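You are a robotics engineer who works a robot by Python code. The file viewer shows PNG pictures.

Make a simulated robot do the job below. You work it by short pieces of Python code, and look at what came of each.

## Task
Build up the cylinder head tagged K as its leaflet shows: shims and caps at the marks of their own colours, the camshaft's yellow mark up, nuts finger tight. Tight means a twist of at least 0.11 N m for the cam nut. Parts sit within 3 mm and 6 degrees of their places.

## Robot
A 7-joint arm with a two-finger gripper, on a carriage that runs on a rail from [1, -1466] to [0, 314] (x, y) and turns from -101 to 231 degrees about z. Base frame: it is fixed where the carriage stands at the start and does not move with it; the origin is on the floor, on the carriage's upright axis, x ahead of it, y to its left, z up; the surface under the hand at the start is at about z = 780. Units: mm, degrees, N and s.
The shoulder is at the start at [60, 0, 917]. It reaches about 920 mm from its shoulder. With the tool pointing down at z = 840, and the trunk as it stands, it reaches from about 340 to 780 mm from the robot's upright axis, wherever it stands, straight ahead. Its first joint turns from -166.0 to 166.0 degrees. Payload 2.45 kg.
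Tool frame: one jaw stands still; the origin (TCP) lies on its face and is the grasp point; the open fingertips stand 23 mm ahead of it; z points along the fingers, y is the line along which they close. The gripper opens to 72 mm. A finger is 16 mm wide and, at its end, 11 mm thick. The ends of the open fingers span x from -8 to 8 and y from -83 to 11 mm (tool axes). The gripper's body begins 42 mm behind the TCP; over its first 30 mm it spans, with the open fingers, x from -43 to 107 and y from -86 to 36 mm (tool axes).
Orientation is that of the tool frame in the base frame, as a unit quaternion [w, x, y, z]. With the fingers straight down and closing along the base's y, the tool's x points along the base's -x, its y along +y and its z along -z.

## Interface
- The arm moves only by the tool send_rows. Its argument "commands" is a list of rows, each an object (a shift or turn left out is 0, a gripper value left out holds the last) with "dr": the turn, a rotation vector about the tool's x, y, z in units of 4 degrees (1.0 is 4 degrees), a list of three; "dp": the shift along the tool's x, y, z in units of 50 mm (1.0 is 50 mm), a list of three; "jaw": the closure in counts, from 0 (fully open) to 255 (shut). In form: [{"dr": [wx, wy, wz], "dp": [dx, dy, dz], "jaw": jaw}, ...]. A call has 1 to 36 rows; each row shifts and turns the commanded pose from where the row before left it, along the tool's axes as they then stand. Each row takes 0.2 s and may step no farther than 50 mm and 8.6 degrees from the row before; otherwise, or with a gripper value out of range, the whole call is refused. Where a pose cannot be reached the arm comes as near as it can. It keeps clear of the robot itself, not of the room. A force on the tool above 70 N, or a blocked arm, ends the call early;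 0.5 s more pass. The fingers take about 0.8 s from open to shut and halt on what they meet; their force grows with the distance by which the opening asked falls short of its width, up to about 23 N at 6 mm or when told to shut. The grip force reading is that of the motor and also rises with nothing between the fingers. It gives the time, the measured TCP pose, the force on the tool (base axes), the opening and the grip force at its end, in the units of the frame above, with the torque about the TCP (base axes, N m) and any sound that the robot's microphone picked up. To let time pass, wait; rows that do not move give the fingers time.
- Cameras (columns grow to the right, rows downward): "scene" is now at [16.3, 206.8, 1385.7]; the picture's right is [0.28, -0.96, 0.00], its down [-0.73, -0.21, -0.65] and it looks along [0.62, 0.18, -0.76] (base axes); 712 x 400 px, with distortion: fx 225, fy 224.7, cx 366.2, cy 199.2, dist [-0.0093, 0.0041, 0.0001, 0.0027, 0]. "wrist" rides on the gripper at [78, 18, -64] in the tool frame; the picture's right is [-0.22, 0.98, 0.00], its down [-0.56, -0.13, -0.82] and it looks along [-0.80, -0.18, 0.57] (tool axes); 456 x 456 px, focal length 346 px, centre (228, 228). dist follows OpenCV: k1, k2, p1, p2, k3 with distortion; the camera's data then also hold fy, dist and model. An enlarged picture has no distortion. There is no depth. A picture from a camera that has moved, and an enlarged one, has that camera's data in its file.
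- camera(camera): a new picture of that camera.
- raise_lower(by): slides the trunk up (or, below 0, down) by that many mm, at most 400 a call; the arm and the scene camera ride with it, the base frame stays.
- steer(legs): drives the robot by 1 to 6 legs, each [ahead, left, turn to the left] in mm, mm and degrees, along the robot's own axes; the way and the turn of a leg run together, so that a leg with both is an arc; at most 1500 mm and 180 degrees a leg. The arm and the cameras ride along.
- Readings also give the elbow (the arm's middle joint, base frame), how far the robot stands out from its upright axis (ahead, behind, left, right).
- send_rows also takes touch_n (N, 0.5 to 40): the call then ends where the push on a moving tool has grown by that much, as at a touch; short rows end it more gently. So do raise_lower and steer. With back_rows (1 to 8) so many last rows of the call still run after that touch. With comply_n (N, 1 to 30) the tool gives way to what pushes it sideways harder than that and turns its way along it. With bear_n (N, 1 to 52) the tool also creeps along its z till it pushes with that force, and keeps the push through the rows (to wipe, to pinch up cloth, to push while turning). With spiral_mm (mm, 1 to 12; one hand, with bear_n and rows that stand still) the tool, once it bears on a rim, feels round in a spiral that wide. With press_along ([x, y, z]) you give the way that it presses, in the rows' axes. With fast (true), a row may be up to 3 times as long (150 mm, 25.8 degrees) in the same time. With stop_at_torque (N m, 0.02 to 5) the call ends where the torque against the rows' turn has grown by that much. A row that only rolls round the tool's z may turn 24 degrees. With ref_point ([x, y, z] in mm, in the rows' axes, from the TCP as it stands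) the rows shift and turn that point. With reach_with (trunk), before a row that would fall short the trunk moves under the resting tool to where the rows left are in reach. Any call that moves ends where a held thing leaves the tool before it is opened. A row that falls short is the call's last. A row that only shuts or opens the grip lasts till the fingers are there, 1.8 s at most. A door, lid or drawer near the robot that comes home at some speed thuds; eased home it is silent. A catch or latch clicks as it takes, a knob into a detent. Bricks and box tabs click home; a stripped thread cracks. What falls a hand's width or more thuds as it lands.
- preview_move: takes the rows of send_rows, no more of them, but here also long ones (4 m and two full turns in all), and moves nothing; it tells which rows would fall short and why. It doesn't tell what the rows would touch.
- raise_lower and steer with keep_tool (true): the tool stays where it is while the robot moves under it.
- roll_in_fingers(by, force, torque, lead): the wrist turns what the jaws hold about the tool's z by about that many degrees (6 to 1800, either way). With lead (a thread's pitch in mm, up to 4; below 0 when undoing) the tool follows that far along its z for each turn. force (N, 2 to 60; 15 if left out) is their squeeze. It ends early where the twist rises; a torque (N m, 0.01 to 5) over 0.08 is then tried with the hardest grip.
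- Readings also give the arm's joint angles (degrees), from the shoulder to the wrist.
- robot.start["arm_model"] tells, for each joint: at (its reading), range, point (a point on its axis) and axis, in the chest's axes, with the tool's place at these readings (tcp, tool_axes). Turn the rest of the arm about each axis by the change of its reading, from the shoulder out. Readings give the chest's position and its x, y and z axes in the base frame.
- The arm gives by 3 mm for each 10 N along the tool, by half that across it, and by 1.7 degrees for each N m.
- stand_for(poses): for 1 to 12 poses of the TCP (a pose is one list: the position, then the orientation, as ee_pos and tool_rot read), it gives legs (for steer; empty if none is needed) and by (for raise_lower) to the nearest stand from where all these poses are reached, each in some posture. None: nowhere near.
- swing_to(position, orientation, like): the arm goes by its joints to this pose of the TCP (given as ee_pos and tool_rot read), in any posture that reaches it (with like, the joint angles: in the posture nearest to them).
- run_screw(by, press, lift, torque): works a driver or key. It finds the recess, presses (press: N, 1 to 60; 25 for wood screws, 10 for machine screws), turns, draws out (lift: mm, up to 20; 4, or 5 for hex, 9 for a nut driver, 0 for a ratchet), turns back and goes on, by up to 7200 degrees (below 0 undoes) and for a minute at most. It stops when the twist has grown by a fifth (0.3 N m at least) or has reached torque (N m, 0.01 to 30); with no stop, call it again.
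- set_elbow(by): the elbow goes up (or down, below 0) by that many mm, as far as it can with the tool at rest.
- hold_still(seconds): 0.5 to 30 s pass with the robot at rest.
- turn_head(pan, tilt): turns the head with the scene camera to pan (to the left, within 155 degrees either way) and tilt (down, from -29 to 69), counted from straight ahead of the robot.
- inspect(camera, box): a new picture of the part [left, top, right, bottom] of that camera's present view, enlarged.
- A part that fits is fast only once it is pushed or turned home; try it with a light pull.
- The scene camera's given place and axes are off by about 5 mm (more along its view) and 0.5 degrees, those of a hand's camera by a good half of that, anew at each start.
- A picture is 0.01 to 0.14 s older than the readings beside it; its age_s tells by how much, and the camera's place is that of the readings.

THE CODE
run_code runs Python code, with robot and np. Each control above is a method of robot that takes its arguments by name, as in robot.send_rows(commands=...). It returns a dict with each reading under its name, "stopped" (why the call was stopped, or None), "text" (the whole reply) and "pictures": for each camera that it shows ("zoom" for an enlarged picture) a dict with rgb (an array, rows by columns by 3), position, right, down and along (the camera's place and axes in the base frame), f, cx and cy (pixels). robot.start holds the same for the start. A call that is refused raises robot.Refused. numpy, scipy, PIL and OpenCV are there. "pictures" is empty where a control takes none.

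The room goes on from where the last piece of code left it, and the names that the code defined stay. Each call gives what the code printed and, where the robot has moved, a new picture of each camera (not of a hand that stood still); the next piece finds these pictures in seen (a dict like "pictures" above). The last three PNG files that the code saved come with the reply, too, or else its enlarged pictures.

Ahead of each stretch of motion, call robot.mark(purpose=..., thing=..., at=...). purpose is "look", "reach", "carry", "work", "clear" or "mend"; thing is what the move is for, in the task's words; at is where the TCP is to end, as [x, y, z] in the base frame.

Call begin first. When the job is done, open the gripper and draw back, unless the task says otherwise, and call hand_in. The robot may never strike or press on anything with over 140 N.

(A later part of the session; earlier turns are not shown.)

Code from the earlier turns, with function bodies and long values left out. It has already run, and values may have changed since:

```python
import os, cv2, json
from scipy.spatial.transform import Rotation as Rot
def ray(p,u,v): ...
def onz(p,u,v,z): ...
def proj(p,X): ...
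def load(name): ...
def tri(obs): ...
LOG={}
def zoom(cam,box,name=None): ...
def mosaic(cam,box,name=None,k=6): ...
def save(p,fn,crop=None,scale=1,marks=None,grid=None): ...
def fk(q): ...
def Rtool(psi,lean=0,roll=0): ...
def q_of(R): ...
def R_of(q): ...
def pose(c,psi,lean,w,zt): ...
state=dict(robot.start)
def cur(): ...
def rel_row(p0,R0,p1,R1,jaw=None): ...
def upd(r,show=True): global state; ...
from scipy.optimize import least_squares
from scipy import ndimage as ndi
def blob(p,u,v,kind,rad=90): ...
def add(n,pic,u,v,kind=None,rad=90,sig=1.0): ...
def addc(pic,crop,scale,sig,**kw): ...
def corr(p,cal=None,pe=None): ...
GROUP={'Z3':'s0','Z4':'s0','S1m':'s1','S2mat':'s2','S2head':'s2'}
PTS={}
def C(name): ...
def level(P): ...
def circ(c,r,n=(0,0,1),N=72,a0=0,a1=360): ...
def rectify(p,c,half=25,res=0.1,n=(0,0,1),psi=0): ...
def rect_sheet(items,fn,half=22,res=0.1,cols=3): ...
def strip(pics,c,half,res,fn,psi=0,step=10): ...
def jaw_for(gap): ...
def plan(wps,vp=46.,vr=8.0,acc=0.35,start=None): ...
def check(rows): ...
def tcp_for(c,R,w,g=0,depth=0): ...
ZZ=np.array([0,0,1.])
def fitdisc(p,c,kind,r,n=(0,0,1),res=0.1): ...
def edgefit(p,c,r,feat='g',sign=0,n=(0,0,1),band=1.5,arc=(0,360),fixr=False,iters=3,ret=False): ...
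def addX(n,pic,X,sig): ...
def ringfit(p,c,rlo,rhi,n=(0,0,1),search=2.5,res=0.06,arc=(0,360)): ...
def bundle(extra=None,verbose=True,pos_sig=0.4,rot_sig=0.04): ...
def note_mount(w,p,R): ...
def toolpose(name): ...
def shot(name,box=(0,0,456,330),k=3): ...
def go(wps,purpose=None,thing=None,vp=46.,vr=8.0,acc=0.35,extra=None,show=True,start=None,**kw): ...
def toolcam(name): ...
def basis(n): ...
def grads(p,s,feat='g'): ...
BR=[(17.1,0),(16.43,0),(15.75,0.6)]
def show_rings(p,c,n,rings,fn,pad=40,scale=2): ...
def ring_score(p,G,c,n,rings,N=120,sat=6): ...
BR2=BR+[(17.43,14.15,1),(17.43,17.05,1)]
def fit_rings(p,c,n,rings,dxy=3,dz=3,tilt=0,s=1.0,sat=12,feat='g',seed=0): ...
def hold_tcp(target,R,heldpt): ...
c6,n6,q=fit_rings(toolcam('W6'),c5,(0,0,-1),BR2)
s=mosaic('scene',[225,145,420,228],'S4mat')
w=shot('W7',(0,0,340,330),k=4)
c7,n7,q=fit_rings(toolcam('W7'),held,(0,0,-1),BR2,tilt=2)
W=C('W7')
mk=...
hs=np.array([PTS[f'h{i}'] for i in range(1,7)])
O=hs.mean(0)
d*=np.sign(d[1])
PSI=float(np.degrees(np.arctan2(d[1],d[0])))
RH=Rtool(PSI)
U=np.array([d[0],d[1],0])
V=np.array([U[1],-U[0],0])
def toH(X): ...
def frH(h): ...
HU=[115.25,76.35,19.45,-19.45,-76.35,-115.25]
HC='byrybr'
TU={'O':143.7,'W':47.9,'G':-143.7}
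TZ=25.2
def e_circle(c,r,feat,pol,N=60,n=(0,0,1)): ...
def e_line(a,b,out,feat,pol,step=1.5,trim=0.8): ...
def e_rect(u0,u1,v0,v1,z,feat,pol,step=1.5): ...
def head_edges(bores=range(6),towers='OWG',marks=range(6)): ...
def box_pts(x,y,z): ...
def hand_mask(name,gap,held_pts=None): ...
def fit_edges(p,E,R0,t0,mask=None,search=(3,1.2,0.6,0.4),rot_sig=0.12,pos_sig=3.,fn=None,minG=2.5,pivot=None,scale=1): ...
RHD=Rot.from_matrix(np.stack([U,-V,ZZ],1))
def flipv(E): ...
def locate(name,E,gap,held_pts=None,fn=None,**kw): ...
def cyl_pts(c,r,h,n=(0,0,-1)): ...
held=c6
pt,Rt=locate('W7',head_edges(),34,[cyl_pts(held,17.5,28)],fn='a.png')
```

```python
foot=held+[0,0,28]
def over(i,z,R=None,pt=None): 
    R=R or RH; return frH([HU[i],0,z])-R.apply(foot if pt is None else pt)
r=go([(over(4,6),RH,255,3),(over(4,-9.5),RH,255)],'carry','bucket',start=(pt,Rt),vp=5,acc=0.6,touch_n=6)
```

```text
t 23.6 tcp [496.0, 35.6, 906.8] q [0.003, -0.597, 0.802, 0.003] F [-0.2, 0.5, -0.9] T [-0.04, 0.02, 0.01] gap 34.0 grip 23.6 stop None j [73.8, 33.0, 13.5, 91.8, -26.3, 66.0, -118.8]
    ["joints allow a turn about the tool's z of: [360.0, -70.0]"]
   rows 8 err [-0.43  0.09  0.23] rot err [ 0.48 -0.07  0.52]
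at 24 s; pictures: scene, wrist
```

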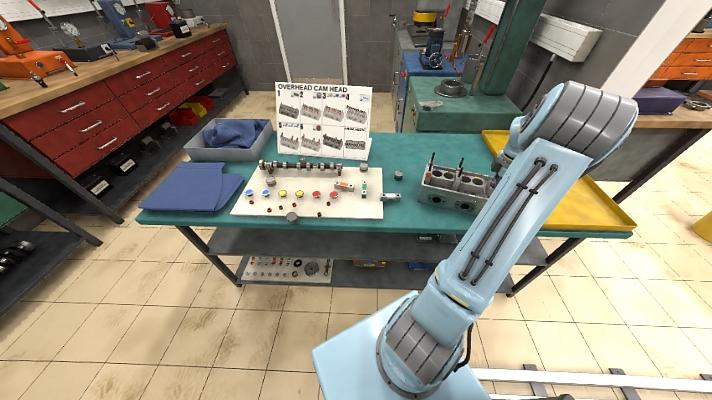

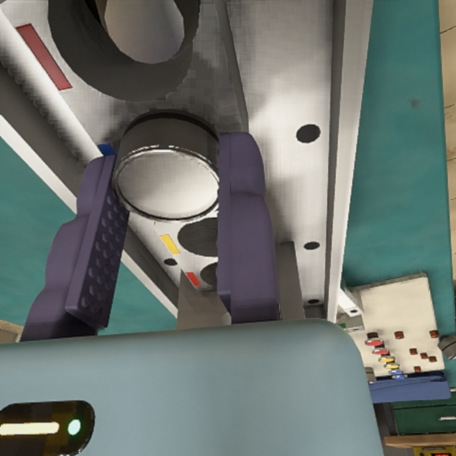

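```python
p,R=cur(); J=jaw_for(46)
robot.mark(purpose='clear',thing='bucket',at=[float(v) for v in p+[0,0,22]])
rows=[{'jaw':J},{'dp':[0,1.5/50,0],'jaw':J},{'dp':[0,0.5/50,-8/50]},{'dp':[0,0,-14/50]}]
upd(robot.send_rows(commands=rows))
w=shot('W8',(0,0,340,330),k=4)
pt,Rt=locate('W8',head_edges(bores=[2,3,5]),46)
c,n,q=fit_rings(LOG['W8']['true'],frH([HU[4],0,7]),(0,0,1),BR,dxy=2.5,dz=5); print(toH(c),q)
show_rings(LOG['W8']['true'],c,n,BR,'a.png',pad=150,scale=1.5)
# the tilted buckets
n3=np.array([np.sin(np.radians(18)),0,np.cos(np.radians(18))])
for pic in ('W4','W1m'):
    c,n,q=fit_rings(C(pic),PTS['b3'],n3,BR2,dxy=3,dz=4,tilt=5,s=0.8); print(pic,c,np.degrees(np.arcsin(n[:2])),q)
    show_rings(C(pic),c,n,[r[:2] for r in BR2],'b.png' if pic=='W4' else 'c.png',scale=4)
print(PTS['b3'])
```

```text
t 25.1 tcp [494.9, 35.5, 928.3] q [0.003, -0.597, 0.802, 0.002] F [-1.0, 0.7, 0.4] T [0.03, -0.01, 0.01] gap 46.2 grip 0.0 stop None j [73.9, 31.3, 13.6, 90.5, -26.8, 69.5, -120.4]
    ["joints allow a turn about the tool's z of: [360.0, -70.0]"]
   fit: shift [ 0.3  -0.45  1.2 ] +- [0.22 0.13 0.25] rot [-0.11  0.12  0.04] n 197 inl 191
[-76.27   0.69   5.85] [0.74 0.81 0.8 ]
W4 [738.12 748.43 806.56] [19.18  0.49] [0.68 0.62 0.68 0.78 0.76]
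W1m [739.81 744.43 805.55] [19.26  0.99] [0.59 0.6  0.7  0.39 0.63]
[730.44 744.08 812.81]
at 25 s; pictures: scene, wrist, a.png, b.png, c.png
```

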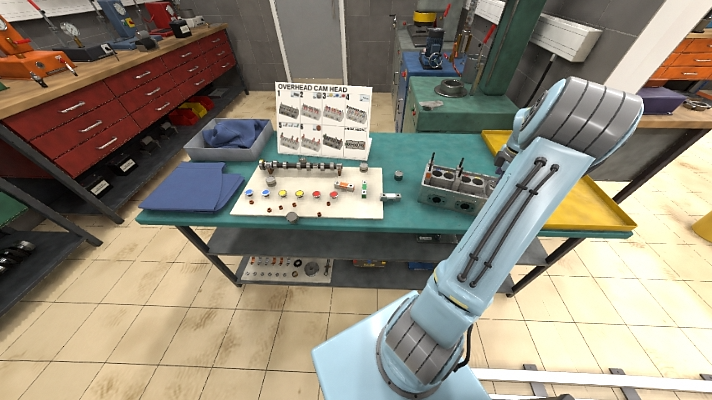

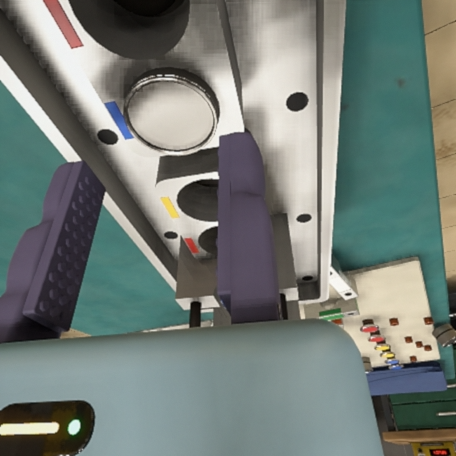

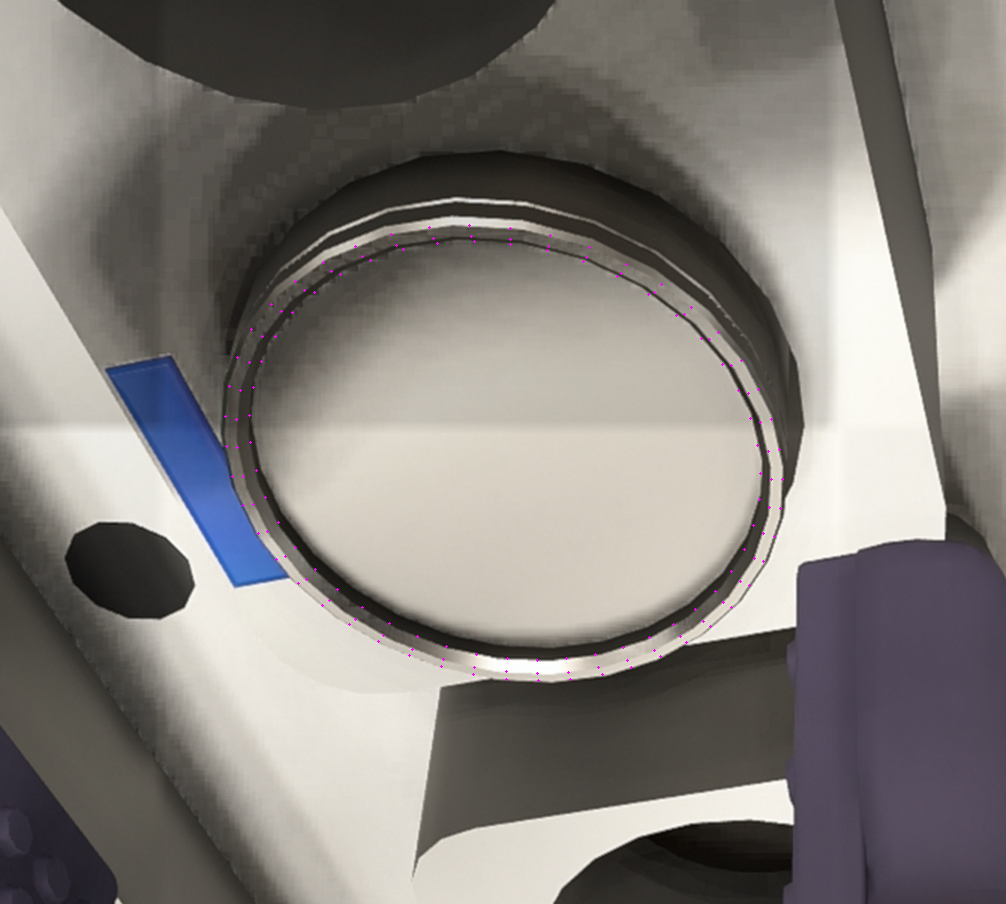

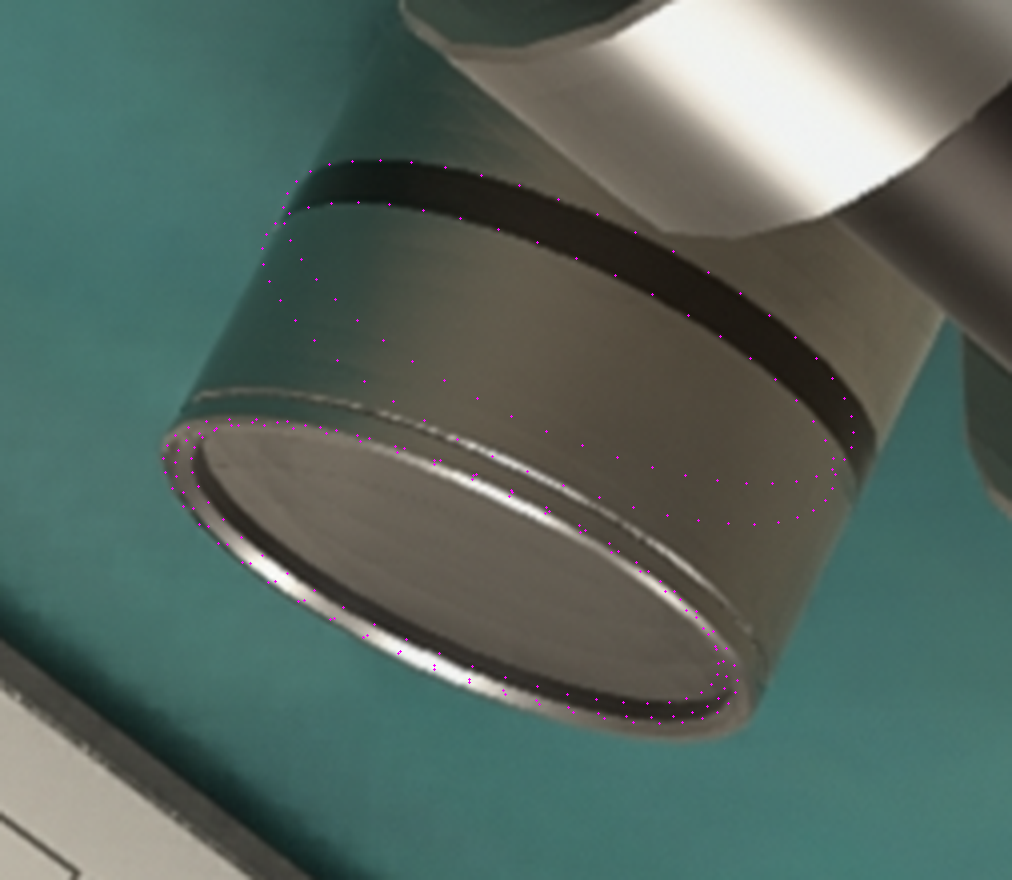

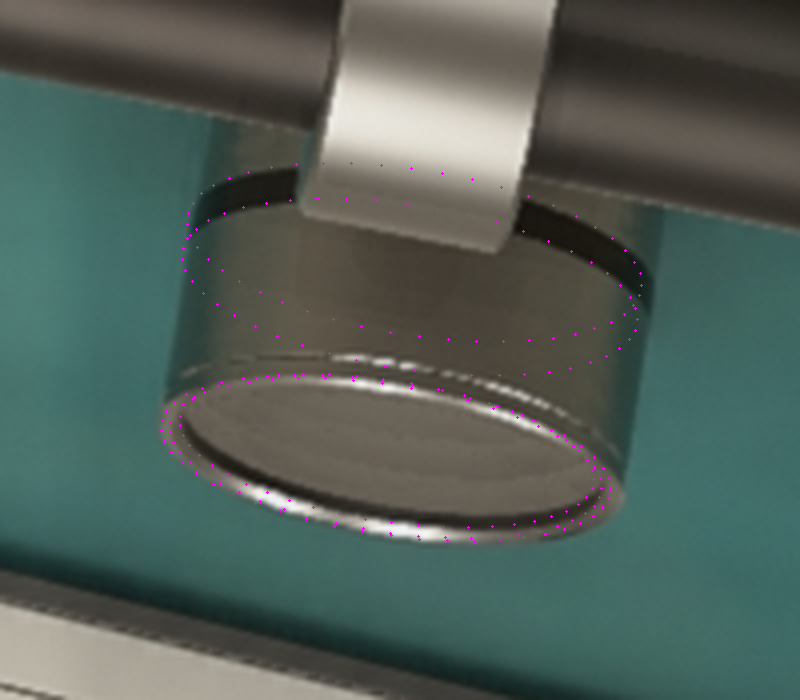

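```python
p,R=cur()
robot.mark(purpose='clear',thing='bucket',at=[float(v) for v in p+[0,0,100]])
r=upd(robot.raise_lower(by=100)); print(r['chest position'])
c,n,q=fit_rings(C('W4'),PTS['b1'],(0,0,1),BR2,dxy=3,dz=0.01); print(c,q,PTS['b1'])
b=np.array([c[0],c[1],818.8]); PTS['b1']=b
hov=tcp_for(b,RH,35,3.5,-30); J=jaw_for(47)
go([((535,330,1020),RH,J,150),(hov+[-6,-15,60],RH,J,60),(hov,RH,J)],'reach','bucket')
w=shot('W9',(60,0,456,330),k=4)
c,n,q=fit_rings(C('W9'),b,(0,0,1),BR2,dxy=4,dz=3); print(c,q); b9=c
s=mosaic('scene',[225,110,345,235],'S5'); save(s,'a.png',scale=1.5,grid=50); save(w,'b.png',scale=0.7)
```

```text
t 26.9 tcp [495.0, 36.3, 1028.0] q [0.003, -0.597, 0.802, 0.003] F [-0.3, 0.0, 0.2] T [0.03, -0.03, -0.04] gap 46.2 grip 0.0 stop None j [74.1, 31.4, 13.8, 90.6, -26.9, 69.3, -120.2]
[0.4, 308.7, 1016.8]
[588.83 837.52 818.24] [0.67 0.53 0.62 0.94 0.93] [588.11 836.77 818.25]
t 31.6 tcp [569.5, 842.3, 868.8] q [0.001, -0.592, 0.806, -0.002] F [-0.4, 0.0, -0.2] T [0.02, -0.02, -0.04] gap 46.2 grip 0.0 stop None j [-11.1, 74.0, 11.7, 30.9, -38.5, 90.3, -51.8]
    ["joints allow a turn about the tool's z of: [240.0, -120.0]"]
   rows 21 err [ 0.73 -1.42 -3.  ] rot err [-0.12 -0.23 -0.22] 
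[588.64 838.55 817.81] [0.95 0.99 0.92 0.8  0.77]
at 32 s; pictures: scene, wrist, a.png, b.png
```

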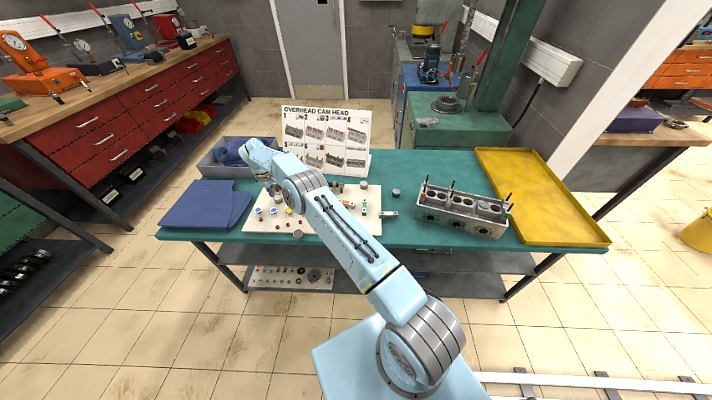

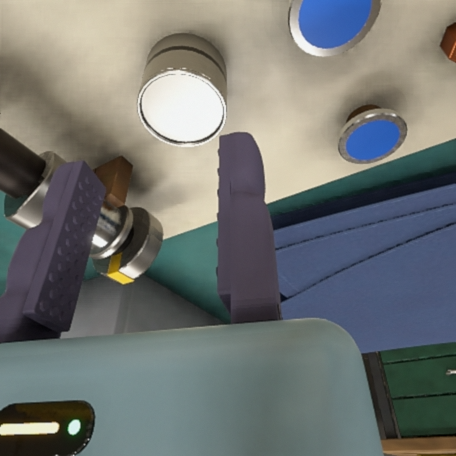

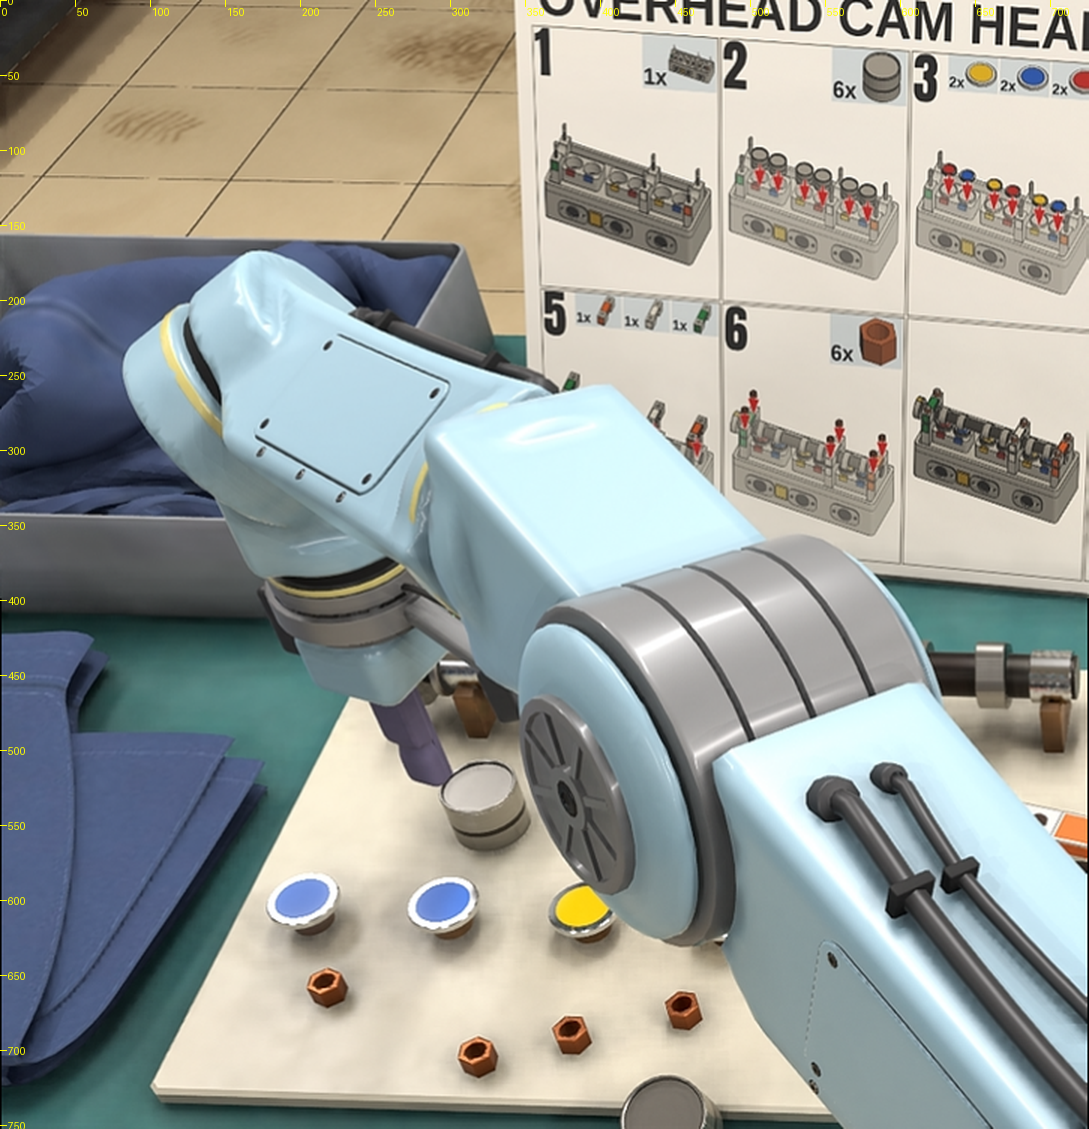

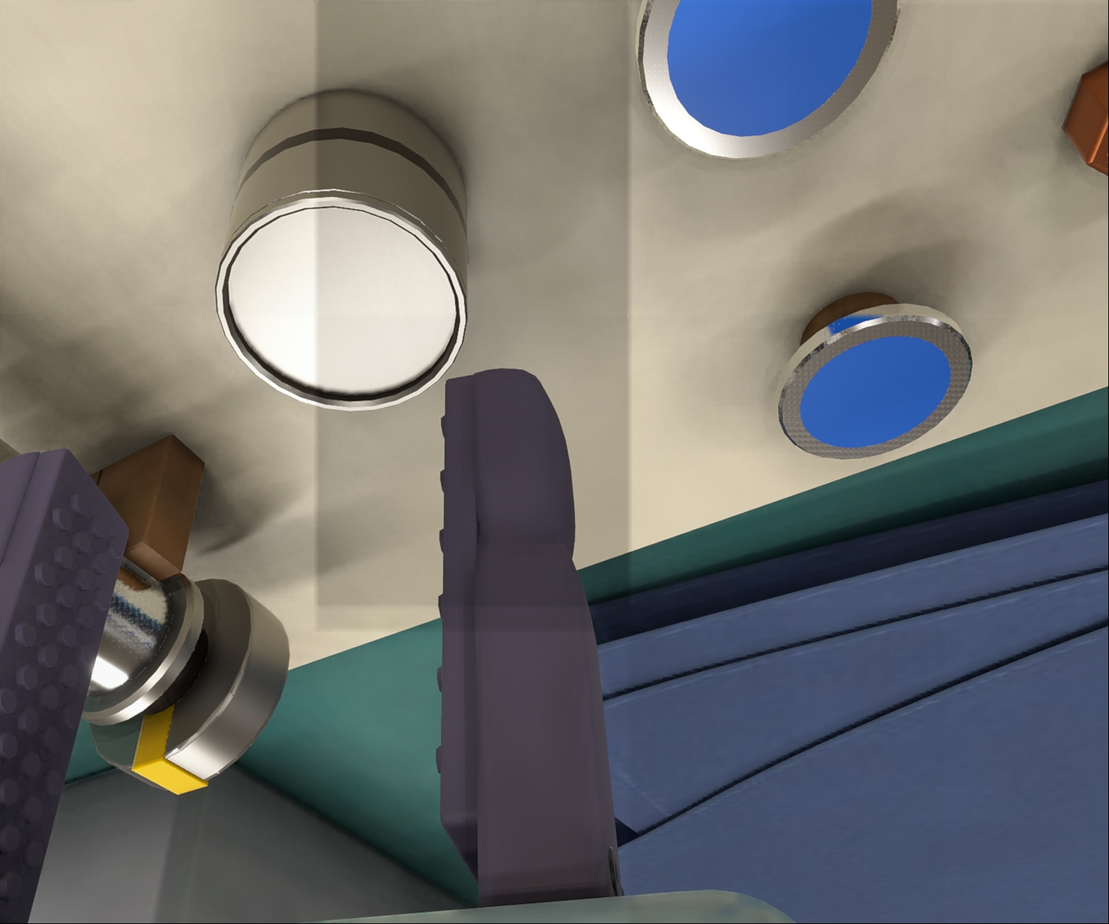

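```python
def pick_bucket(b,R,start,depth=15,J=None,purpose='reach'):
    J=J or jaw_for(47)
    go([(tcp_for(b,R,35,3,-2),R,J,6),(tcp_for(b,R,35,0.6,depth),R,J)],purpose,'bucket',start=start,vp=22,extra=[{'jaw':255}])
NS=[10]
def nxt(): NS[0]+=1; return f'W{NS[0]}'
def measure_held(guess=(0,-16.9,8),n=(0,0,-1),tilt=0):
    k=nxt(); shot(k,(95,70,250,240),k=4)
    c,n,q=fit_rings(toolcam(k),guess,n,BR2,dxy=3.5,tilt=tilt); print('held',c,np.degrees(np.arcsin(n[:2])),q); return c,n,k
pick_bucket(b9,RH,toolpose('W9'))
held,_,k=measure_held(); foot=held+[0,0,28]
assert 33<state['finger_gap']<35.5 and 5<held[2]<10.5
p,R=cur(); hv=over(0,22)-3*U
go([(p+[0,0,60],None,255,45),((560,450,1000),RH,255,120),(hv+[0,0,72],RH,255,45),(hv,RH,255)],'carry','bucket',vp=42,acc=0.28)
k=nxt(); shot(k,(0,0,340,330),k=4)
c,n,q=fit_rings(toolcam(k),held,(0,0,-1),BR2,dxy=1.5,dz=1.5); print('held',c,q)
pt,Rt=locate(k,head_edges(bores=[0,1,2]),34,[cyl_pts(held,17.5,28)],fn='a.png',scale=0.75)
print(pt,np.degrees((Rt*RH.inv()).as_rotvec()),'foot',toH(pt+Rt.apply(foot))-[HU[0],0,0])
```

```text
t 33.7 tcp [569.8, 842.7, 827.9] q [0.002, -0.592, 0.806, -0.002] F [0.8, -0.2, 0.9] T [0.0, 0.0, 0.01] gap 34.1 grip 23.1 stop None j [-11.0, 76.5, 12.1, 32.5, -37.2, 85.0, -49.2]
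    ["joints allow a turn about the tool's z of: [230.0, -120.0]"]
   rows 6 err [-1.55 -1.2   2.09] rot err [-0.05 -0.32 -0.22] 
held [ -0.34 -17.18   8.44] [0. 0.] [0.54 0.65 0.63 0.87 0.86]
t 38.2 tcp [554.7, 214.2, 939.1] q [-0.002, -0.593, 0.805, 0.002] F [0.6, 0.4, -0.6] T [-0.04, 0.0, -0.02] gap 34.1 grip 23.2 stop None j [55.2, 36.0, 15.8, 100.7, -27.1, 52.9, -89.4]
    ["joints allow a turn about the tool's z of: [360.0, -100.0]"]
   rows 21 err [ 3.53  0.64 -0.13] rot err [ 0.05  0.32 -0.06] 
held [ -0.34 -17.15   8.44] [0.72 0.62 0.61 0.64 0.67]
   fit: shift [ 0.5  -1.55 -0.74] +- [0.24 0.22 0.17] rot [ 0.09  0.2  -0.21] n 123 inl 119
[553.88 214.43 938.99] [-0.07  0.09 -0.04] foot [-1.44  2.29 21.75]
at 38 s; pictures: scene, wrist, a.png
```

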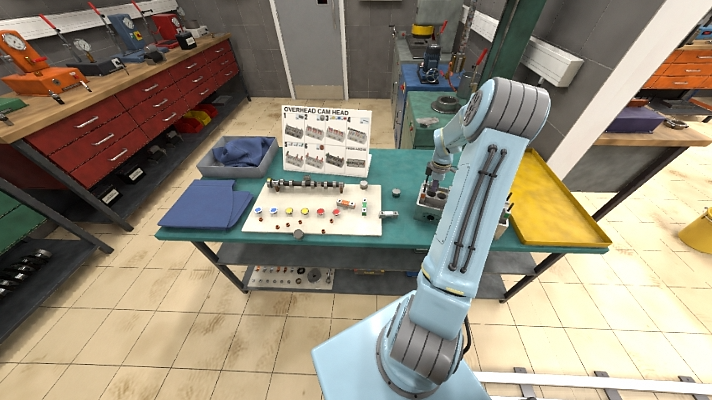

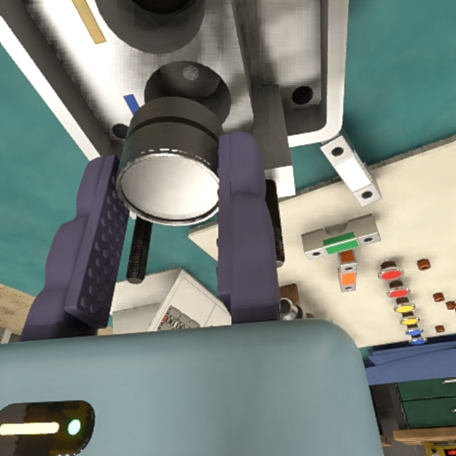

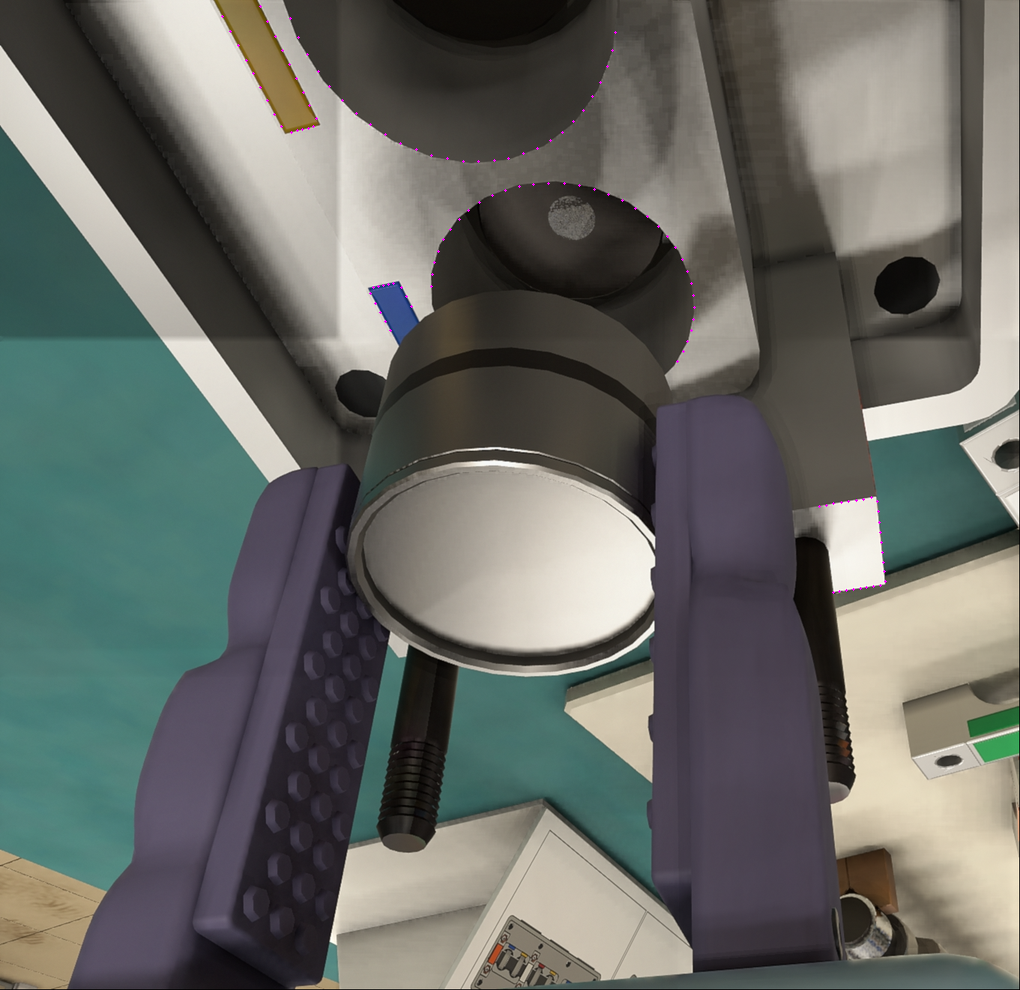

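```python
KF={}
def kf_reset():
    p,R=cur(); KF.update(p=p,R=R,P=np.diag([1.]*3+[np.radians(.18)**2]*3))
def kf_step(rows,stopped):
    if stopped or not KF: kf_reset(); return
    p,R=KF['p'],KF['R']; p0=p.copy()
    for r in rows:
        p=p+R.apply(np.array(r.get('dp',[0,0,0]))*50); R=R*Rot.from_rotvec(np.radians(np.array(r.get('dr',[0,0,0]))*4))
    d=p-p0; F=np.eye(6); F[:3,3:]=-np.array([[0,-d[2],d[1]],[d[2],0,-d[0]],[-d[1],d[0],0]])
    P=F@KF['P']@F.T+np.diag([.05]*3+[np.radians(.01)**2]*3)
    pm,Rm=cur(); y=np.concatenate([pm-p,(Rm*R.inv()).as_rotvec()]); Rn=np.diag([1.]*3+[np.radians(.22)**2]*3)
    K=P@np.linalg.inv(P+Rn); x=K@y
    KF.update(p=p+x[:3],R=Rot.from_rotvec(x[3:])*R,P=(np.eye(6)-K)@P,inn=y)
def cmd(): return KF['p'].copy(),KF['R']
def send(rows,show=True,**kw):
    r=upd(robot.send_rows(commands=rows,**kw),show)
    kf_step(rows,r['stopped'] or any(k in kw for k in ('bear_n','comply_n'))); return r
def go(wps,purpose=None,thing=None,vp=46.,vr=8.0,acc=0.35,extra=None,pre=None,show=True,start=None,**kw):
    start=start or cmd()
    rows,poses=plan(wps,vp,vr,acc,start)
    rows=(pre or [])+rows+(extra or [])
    assert len(rows)<=36,len(rows)
    t=robot.preview_move(commands=rows)['text']
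    if 'every row is in reach' not in t: raise RuntimeError(t)
    if purpose: robot.mark(purpose=purpose,thing=thing,at=[round(float(v),1) for v in poses[-1][0]])
    r=send(rows,show,**kw); p,R=cur()
    if show: print('   rows',len(rows),'err',p-poses[-1][0],'rot err',np.degrees((R*poses[-1][1].inv()).as_rotvec()))
    return r
kf_reset()
def release(gap,thing,side=1.5,up=6):
    p,R=cmd(); J=jaw_for(gap); d=R.inv().apply([0,0,up])
    robot.mark(purpose='clear',thing=thing,at=[round(float(v),1) for v in p+[0,0,up]])
    return [{'jaw':J},{'dp':[0,side/50,0],'jaw':J}]
r=go([(over(0,8),RH,255,4),(over(0,-10),RH,255)],'carry','bucket',start=(pt,Rt),vp=5,acc=0.6,touch_n=6)
# plan for the tilted bucket behind the camshaft
obs=[]
for pic in ('W4','W1m'):
    c,n,q=fit_rings(C(pic),(730.5,744,812.5),(np.sin(np.radians(19)),0,np.cos(np.radians(19))),BR2,dxy=3,dz=3,tilt=2,s=0.8); print(pic,c,np.degrees(np.arcsin(n[:2])),q); obs.append((C(pic),*proj(C(pic),c)[0]))
print(tri(obs))
S=corr(LOG['S5']); p,R=LOG['W9']['tcp'],LOG['W9']['R']
mk=np.vstack([np.linspace([a,36,-42],[a,36,-72],8) for a in (-43,-24,0,24)]+[np.linspace([-43,0,-42],[-43,0,-102],13)])
save(S,'a.png',crop=[120,330,400,560],scale=4,marks=proj(S,p+R.apply(mk)))
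```

```text
t 40.1 tcp [550.9, 216.4, 908.5] q [-0.002, -0.597, 0.803, 0.002] F [0.4, 1.5, -0.5] T [0.0, -0.01, -0.02] gap 34.1 grip 23.3 stop None j [54.6, 38.7, 15.0, 102.4, -26.9, 47.8, -87.2]
    ["joints allow a turn about the tool's z of: [360.0, -110.0]"]
   rows 8 err [-1.16 -0.02  1.27] rot err [0.05 0.32 0.45]
W4 [737.88 748.26 806.79] [19.22  0.48] [0.68 0.61 0.68 0.78 0.77]
W1m [738.68 744.36 806.51] [19.32  0.96] [0.58 0.59 0.7  0.38 0.62]
(array([732.47, 743.92, 811.61]), [0.0, 0.0])
at 40 s; pictures: scene, wrist, a.png
```

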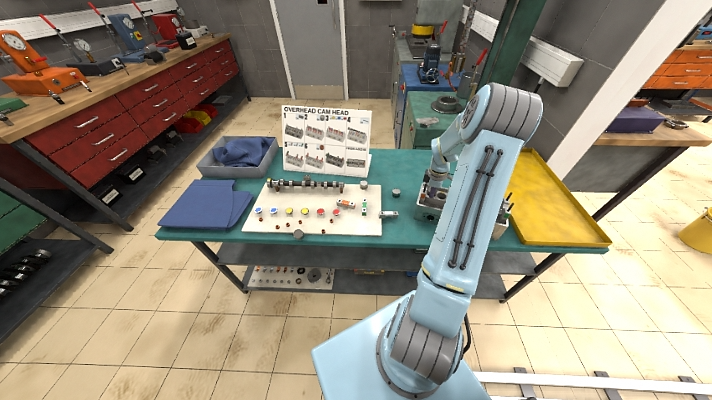

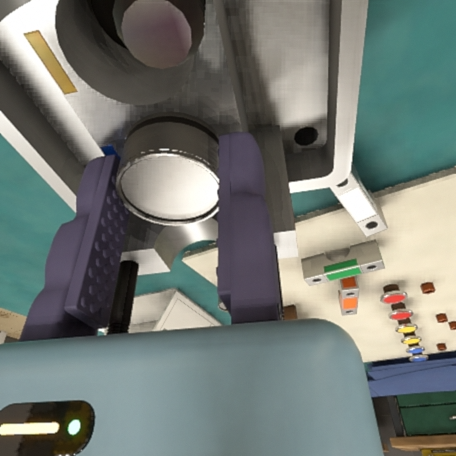

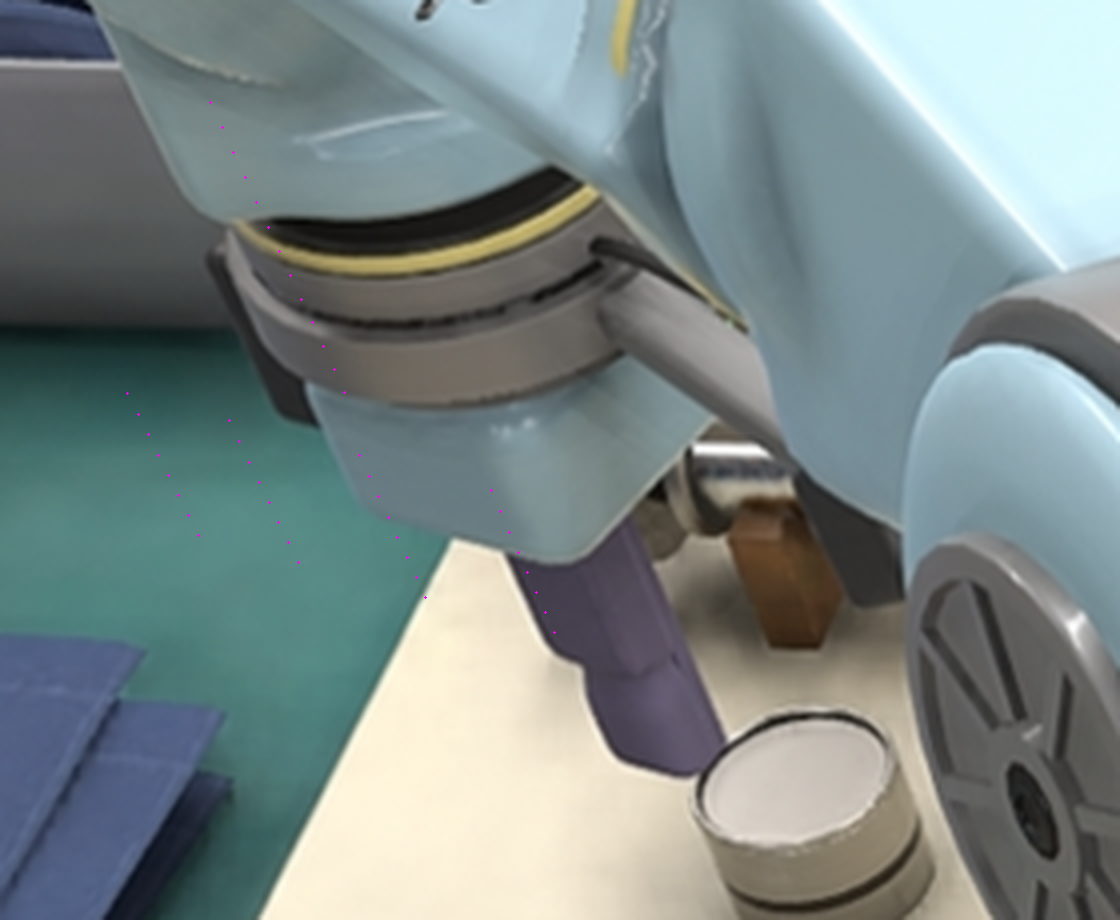

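```python
def e_cyl(p,R,t,y0,y1,r,feat='g',pol=0,step=1.5):
    """silhouette lines of a cylinder along the model's y axis, for picture p"""
    cam=R.inv().apply(p['position']-t); d=np.hypot(cam[0],cam[2]); a=np.arctan2(cam[2],cam[0]); E=[]
    for s in (-1,1):
        b=a+s*np.arccos(r/d); o=np.array([np.cos(b),0,np.sin(b)]); E+=e_line(r*o+[0,y0,0],r*o+[0,y1,0],o,feat,pol,step)
    return E
def axis_fit(pics,r,spans,x0=665,z0=826):
    rows=[]
    for k in pics:
        p=C(k); t=np.array([x0,730.,z0]); cam=p['position']-t; a=np.arctan2(cam[2],cam[0]); nrm=np.array([-np.sin(a),0,np.cos(a)])
        for y0,y1 in spans:
            ys=np.linspace(y0,y1,9); ss=np.arange(-r-5,r+5,0.05)
            X=t+ys[:,None,None]*np.array([0,1,0])+ss[None,:,None]*nrm; uv=proj(p,X.reshape(-1,3)).reshape(9,-1,2).astype(np.float32)
            if uv.min()<2 or uv[...,0].max()>p['rgb'].shape[1]-3 or uv[...,1].max()>p['rgb'].shape[0]-3: continue
            f=cv2.remap(p['rgb'].astype(np.float32),uv[...,0]-.5,uv[...,1]-.5,cv2.INTER_LINEAR).mean(0)
            g=np.linalg.norm(ndi.gaussian_filter1d(f,3,axis=0,order=1),axis=1)
            lo=ss[(g*(ss<-r+4)).argmax()]; hi=ss[(g*(ss>r-4)).argmax()]
            print(k,(y0,y1),'mid %.2f width %.2f'%((lo+hi)/2,hi-lo),nrm[[0,2]]); rows.append((k,(y0+y1)/2,(lo+hi)/2,hi-lo,nrm))
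    return rows
rows=axis_fit(['W1m','W2','W4','S4mat','Z3'],11,[(-115,-105),(-18,-8),(25,45),(78,88)])
strip(['W4','W2'],(665,730,826),(185,40),0.25,'a.png')
n3=np.array([np.sin(np.radians(19.3)),0.01,np.cos(np.radians(19.3))]); n3/=np.linalg.norm(n3); B3=np.array([732.5,743.9,811.6])
R3=Rtool(180,-19)
def tcp3(c,n,R,g,back,depth=13): return c-depth*n+R.apply([4,17.5+g,-23-back])
p0,R0=cmd()
def chain(ps):
    out=[];pp,Rp=p0,R0
    for p,R in ps: out.append(rel_row(pp,Rp,p,R)); pp,Rp=np.array(p,float),R
    return out
for mid,end in ((171,162.8),(81,-17.2)):
    Re=Rtool(end,-38.3); pe=frH([HU[3],0,16])+Re.apply([4,17,-23])
    ps=[(p0+[0,0,90],R0),(tcp3(B3,n3,R3,3,60),R3),(tcp3(B3,n3,R3,.6,0),R3),(tcp3(B3,n3,R3,.6,90),R3),((600,400,1000),Rtool(mid,-28)),(pe+[0,0,80],Re),(pe-[0,0,10],Re)]
    print(end,robot.preview_move(commands=chain(ps))['text'])
```

```text
W1m (-115, -105) mid 0.08 width 21.45 [-0.68 -0.74]
W1m (-18, -8) mid 0.08 width 21.45 [-0.68 -0.74]
W1m (25, 45) mid 0.15 width 21.40 [-0.68 -0.74]
W1m (78, 88) mid 0.03 width 21.65 [-0.68 -0.74]
W2 (25, 45) mid 0.60 width 21.40 [-0.66 -0.75]
W2 (78, 88) mid 0.48 width 21.55 [-0.66 -0.75]
W4 (-115, -105) mid -0.25 width 21.50 [-0.77 -0.64]
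W4 (-18, -8) mid -0.27 width 21.45 [-0.77 -0.64]
W4 (25, 45) mid 1.20 width 17.10 [-0.77 -0.64]
S4mat (-115, -105) mid -0.07 width 21.45 [-0.62 -0.79]
S4mat (-18, -8) mid -0.30 width 22.10 [-0.62 -0.79]
S4mat (25, 45) mid -0.10 width 21.40 [-0.62 -0.79]
S4mat (78, 88) mid -0.27 width 21.35 [-0.62 -0.79]
Z3 (-115, -105) mid 0.00 width 21.80 [-0.66 -0.75]
Z3 (-18, -8) mid -0.25 width 22.30 [-0.66 -0.75]
Z3 (25, 45) mid 0.15 width 21.60 [-0.66 -0.75]
Z3 (78, 88) mid 1.33 width 19.35 [-0.66 -0.75]
162.8 every row is in reach
-17.2 every row is in reach
at 40 s; pictures: scene, wrist, a.png
```

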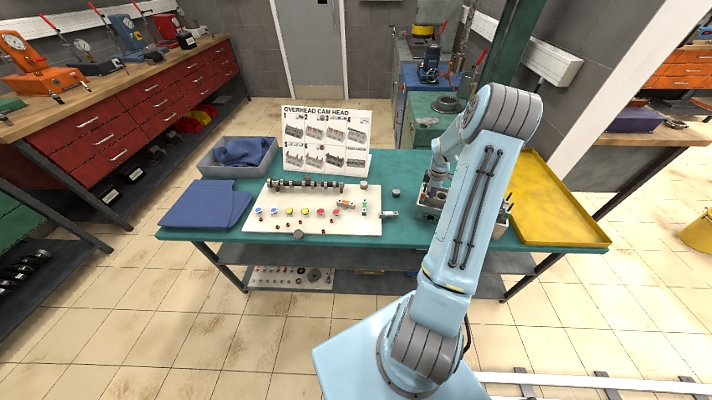

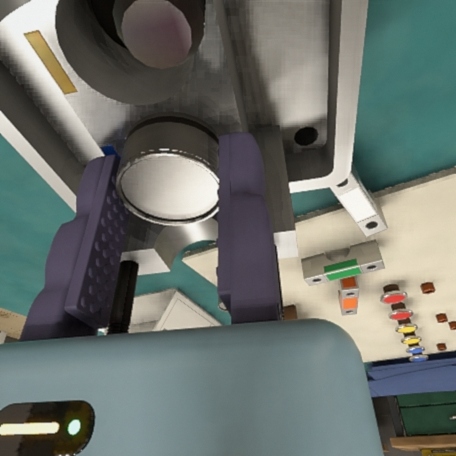

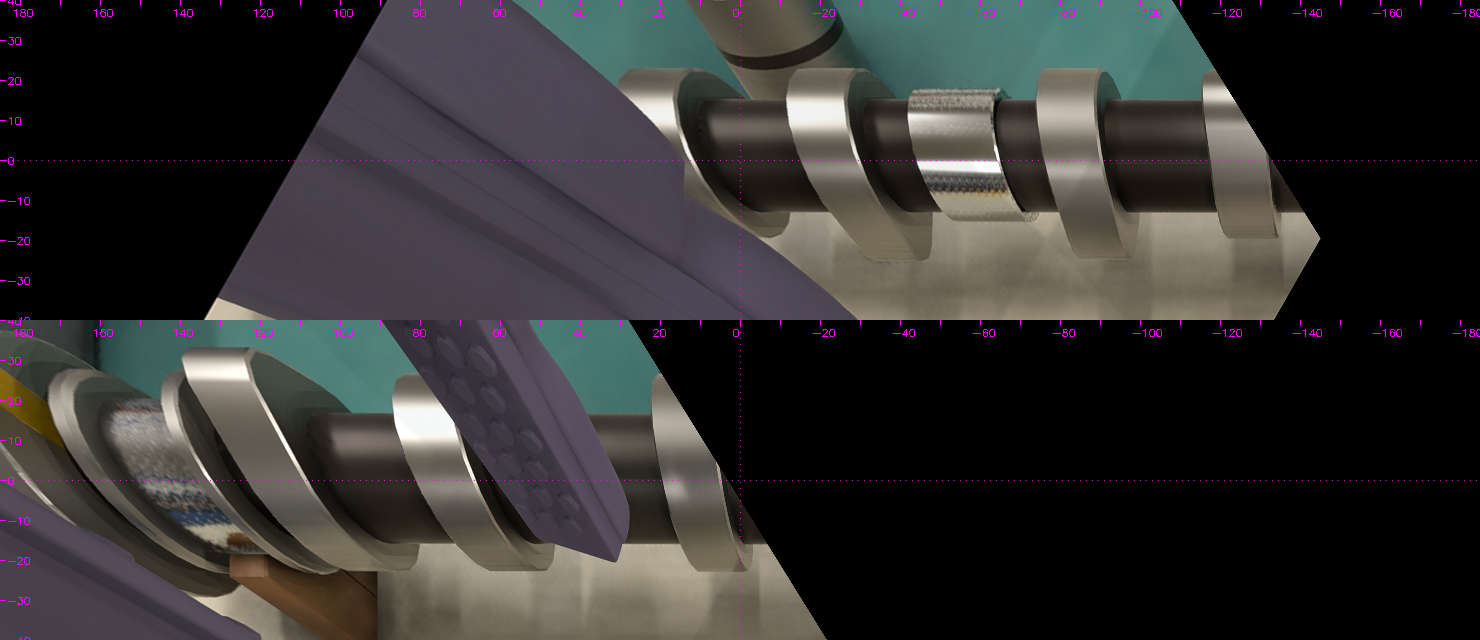

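```python
def ik(p,R,q0,fix3=None):
    Rc=np.array(state['chest axes']).T; pc=np.array(state['chest position'])
    pl=Rc.T@(np.array(p)-pc); Rl=Rc.T@R.as_matrix(); q0=np.array(q0,float)
    def f(q):
        a,b,_=fk(q); return np.concatenate([a-pl,200*Rot.from_matrix(b@Rl.T).as_rotvec(),[(q[2]-(q0[2] if fix3 is None else fix3))*1.],(q-q0)*1e-3])
    s=least_squares(f,q0); _,_,pts=fk(s.x); return s.x,round(float(np.linalg.norm(s.fun[:6])),2),Rc@pts[3]+pc
q=state['joint angles']
print(ik(tcp3(B3,n3,R3,.6,0),R3,[0,75,12,30,-35,70,-150]))
for end in (180,172,162.8,-17.2):
    Re=Rtool(end,-38.3); pe=frH([HU[3],0,16])+Re.apply([4,17,-23])
    for j3 in (15,-15,-40):
        print(end,j3,ik(pe,Re,[65,35,j3,95,-30,60,-190 if end>0 else -20],j3))
    if end>0:
        ps=[(p0+[0,0,90],R0),(tcp3(B3,n3,R3,3,60),R3),(tcp3(B3,n3,R3,.6,0),R3),(tcp3(B3,n3,R3,.6,90),R3),((600,400,1000),Rtool(end,-28)),(pe+[0,0,80],Re),(pe-[0,0,10],Re)]
        print(end,robot.preview_move(commands=chain(ps))['text'])
```

```text
(array([   0.74,   78.68,   12.  ,   30.06,  -43.79,   66.87, -156.76]), 0.0, array([ 401.25,  545.51, 1059.17]))
180 15 (array([  79.44,   35.38,   15.  ,  117.82,  -74.02,  -17.12, -133.  ]), 0.0, array([ 233.15,  144.65, 1325.84]))
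180 -15 (array([  56.49,   35.38,  -15.  ,  117.82,  -70.19,  -35.45, -120.16]), 0.0, array([ 285.83,  212.76, 1325.82]))
180 -40 (array([  38.35,   41.29,  -40.  ,  117.82,  -62.99,  -53.17, -110.1 ]), 0.0, array([ 335.88,  273.66, 1301.92]))
180 every row is in reach
172 15 (array([  77.85,   34.44,   15.  ,  120.07,  -48.22,  -14.02, -152.19]), 0.0, array([ 235.03,  153.51, 1330.13]))
172 -15 (array([  54.63,   34.44,  -15.  ,  120.06,  -60.97,  -30.31, -123.93]), 0.0, array([ 285.15,  222.49, 1330.11]))
172 -40 (array([  36.25,   40.31,  -40.  ,  120.06,  -58.66,  -47.09, -109.82]), 0.0, array([ 333.17,  284.61, 1306.85]))
172 every row is in reach
162.8 15 (array([  75.65,   33.63,   15.  ,  122.02,  -11.51,  -13.68, -179.3 ]), 0.0, array([ 238.89,  163.86, 1333.78]))
162.8 -15 (array([  52.2 ,   33.63,  -15.  ,  122.03,  -47.67,  -24.8 , -130.34]), 0.0, array([ 285.74,  234.13, 1333.76]))
162.8 -40 (array([  33.62,   39.45,  -40.  ,  122.03,  -53.19,  -39.96, -109.61]), 0.0, array([ 331.01,  297.83, 1311.07]))
162.8 every row is in reach
-17.2 15 (array([ 62.01,  58.86,  15.  ,  63.8 , -55.36, 120.34, -40.13]), 0.0, array([ 369.23,  154.35, 1194.52]))
-17.2 -15 (array([ 47.95,  58.86, -15.  ,  63.8 , -35.12, 118.5 , -54.  ]), 0.0, array([ 398.56,  217.99, 1194.49]))
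-17.2 -40 (array([ 37.28,  63.75, -40.  ,  63.8 , -21.16, 123.12, -69.47]), 0.0, array([ 423.55,  268.27, 1169.46]))
at 40 s; pictures: scene, wrist
```

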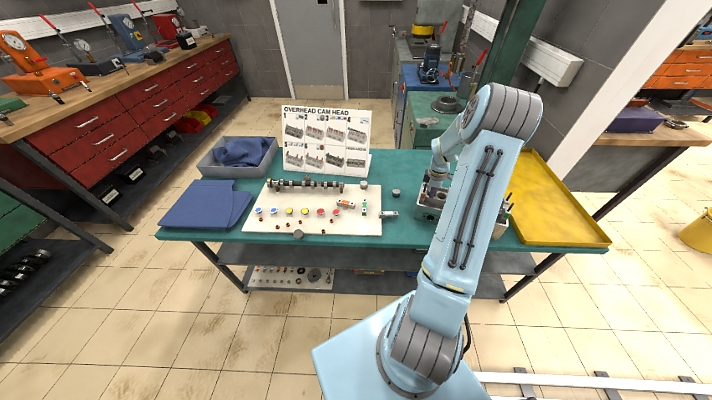

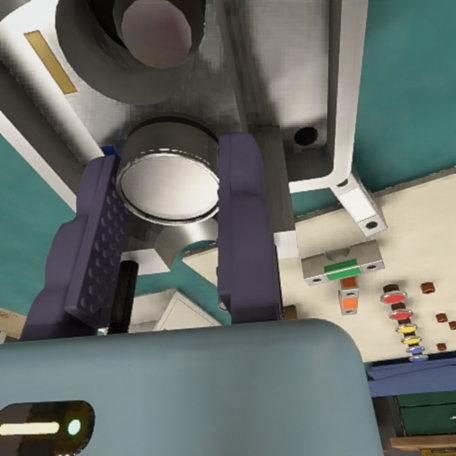

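```python
J=jaw_for(47); p,R=cmd()
robot.mark(purpose='clear',thing='bucket',at=[round(float(v),1) for v in p+[0,0,0]])
send([{'jaw':J},{'dp':[0,1.5/50,0],'jaw':J}])
p,R=cmd(); hov=tcp3(B3,n3,R3,4,48)
go([(p+[0,0,100],R,J,35),(hov+[-25,-50,85],Rtool(172,-17),J,70),(hov,R3,J)],'reach','bucket')
k=nxt(); w=shot(k,(0,0,456,330),k=4)
c,n,q=fit_rings(C(k),B3,n3,BR2,dxy=4,dz=3,tilt=2); print(k,c,np.degrees(np.arcsin(n[:2])),q)
mk=np.vstack([proj(C(k),circ(c-d*n,r,n,N=48)) for r,d in BR]); save(w,'a.png',scale=0.8,marks=mk)
s=mosaic('scene',[250,120,370,220],'S6'); save(s,'b.png',scale=1.6)
```

```text
t 41.1 tcp [549.4, 216.4, 908.0] q [-0.002, -0.597, 0.803, 0.002] F [0.4, 0.5, 0.6] T [0.01, 0.01, 0.0] gap 47.3 grip 0.1 stop None j [54.6, 38.5, 15.0, 102.7, -26.9, 47.6, -87.1]
    ["joints allow a turn about the tool's z of: [360.0, -110.0]"]
t 45.3 tcp [709.3, 721.7, 867.4] q [-0.001, 0.986, -0.001, 0.165] F [1.1, -0.3, 0.9] T [-0.03, -0.01, 0.03] gap 47.3 grip 0.0 stop None j [5.6, 71.6, 26.1, 41.4, -59.8, 67.7, -149.4]
    ["joints allow a turn about the tool's z of: [350.0, -20.0]"]
   rows 19 err [ 0.43 -0.57 -0.37] rot err [ 0.13 -0.   -0.09]
W13 [729.29 745.7  812.25] [21.18 -0.02] [0.91 0.88 0.92 0.44 0.42]
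at 45 s; pictures: scene, wrist, a.png, b.png
```

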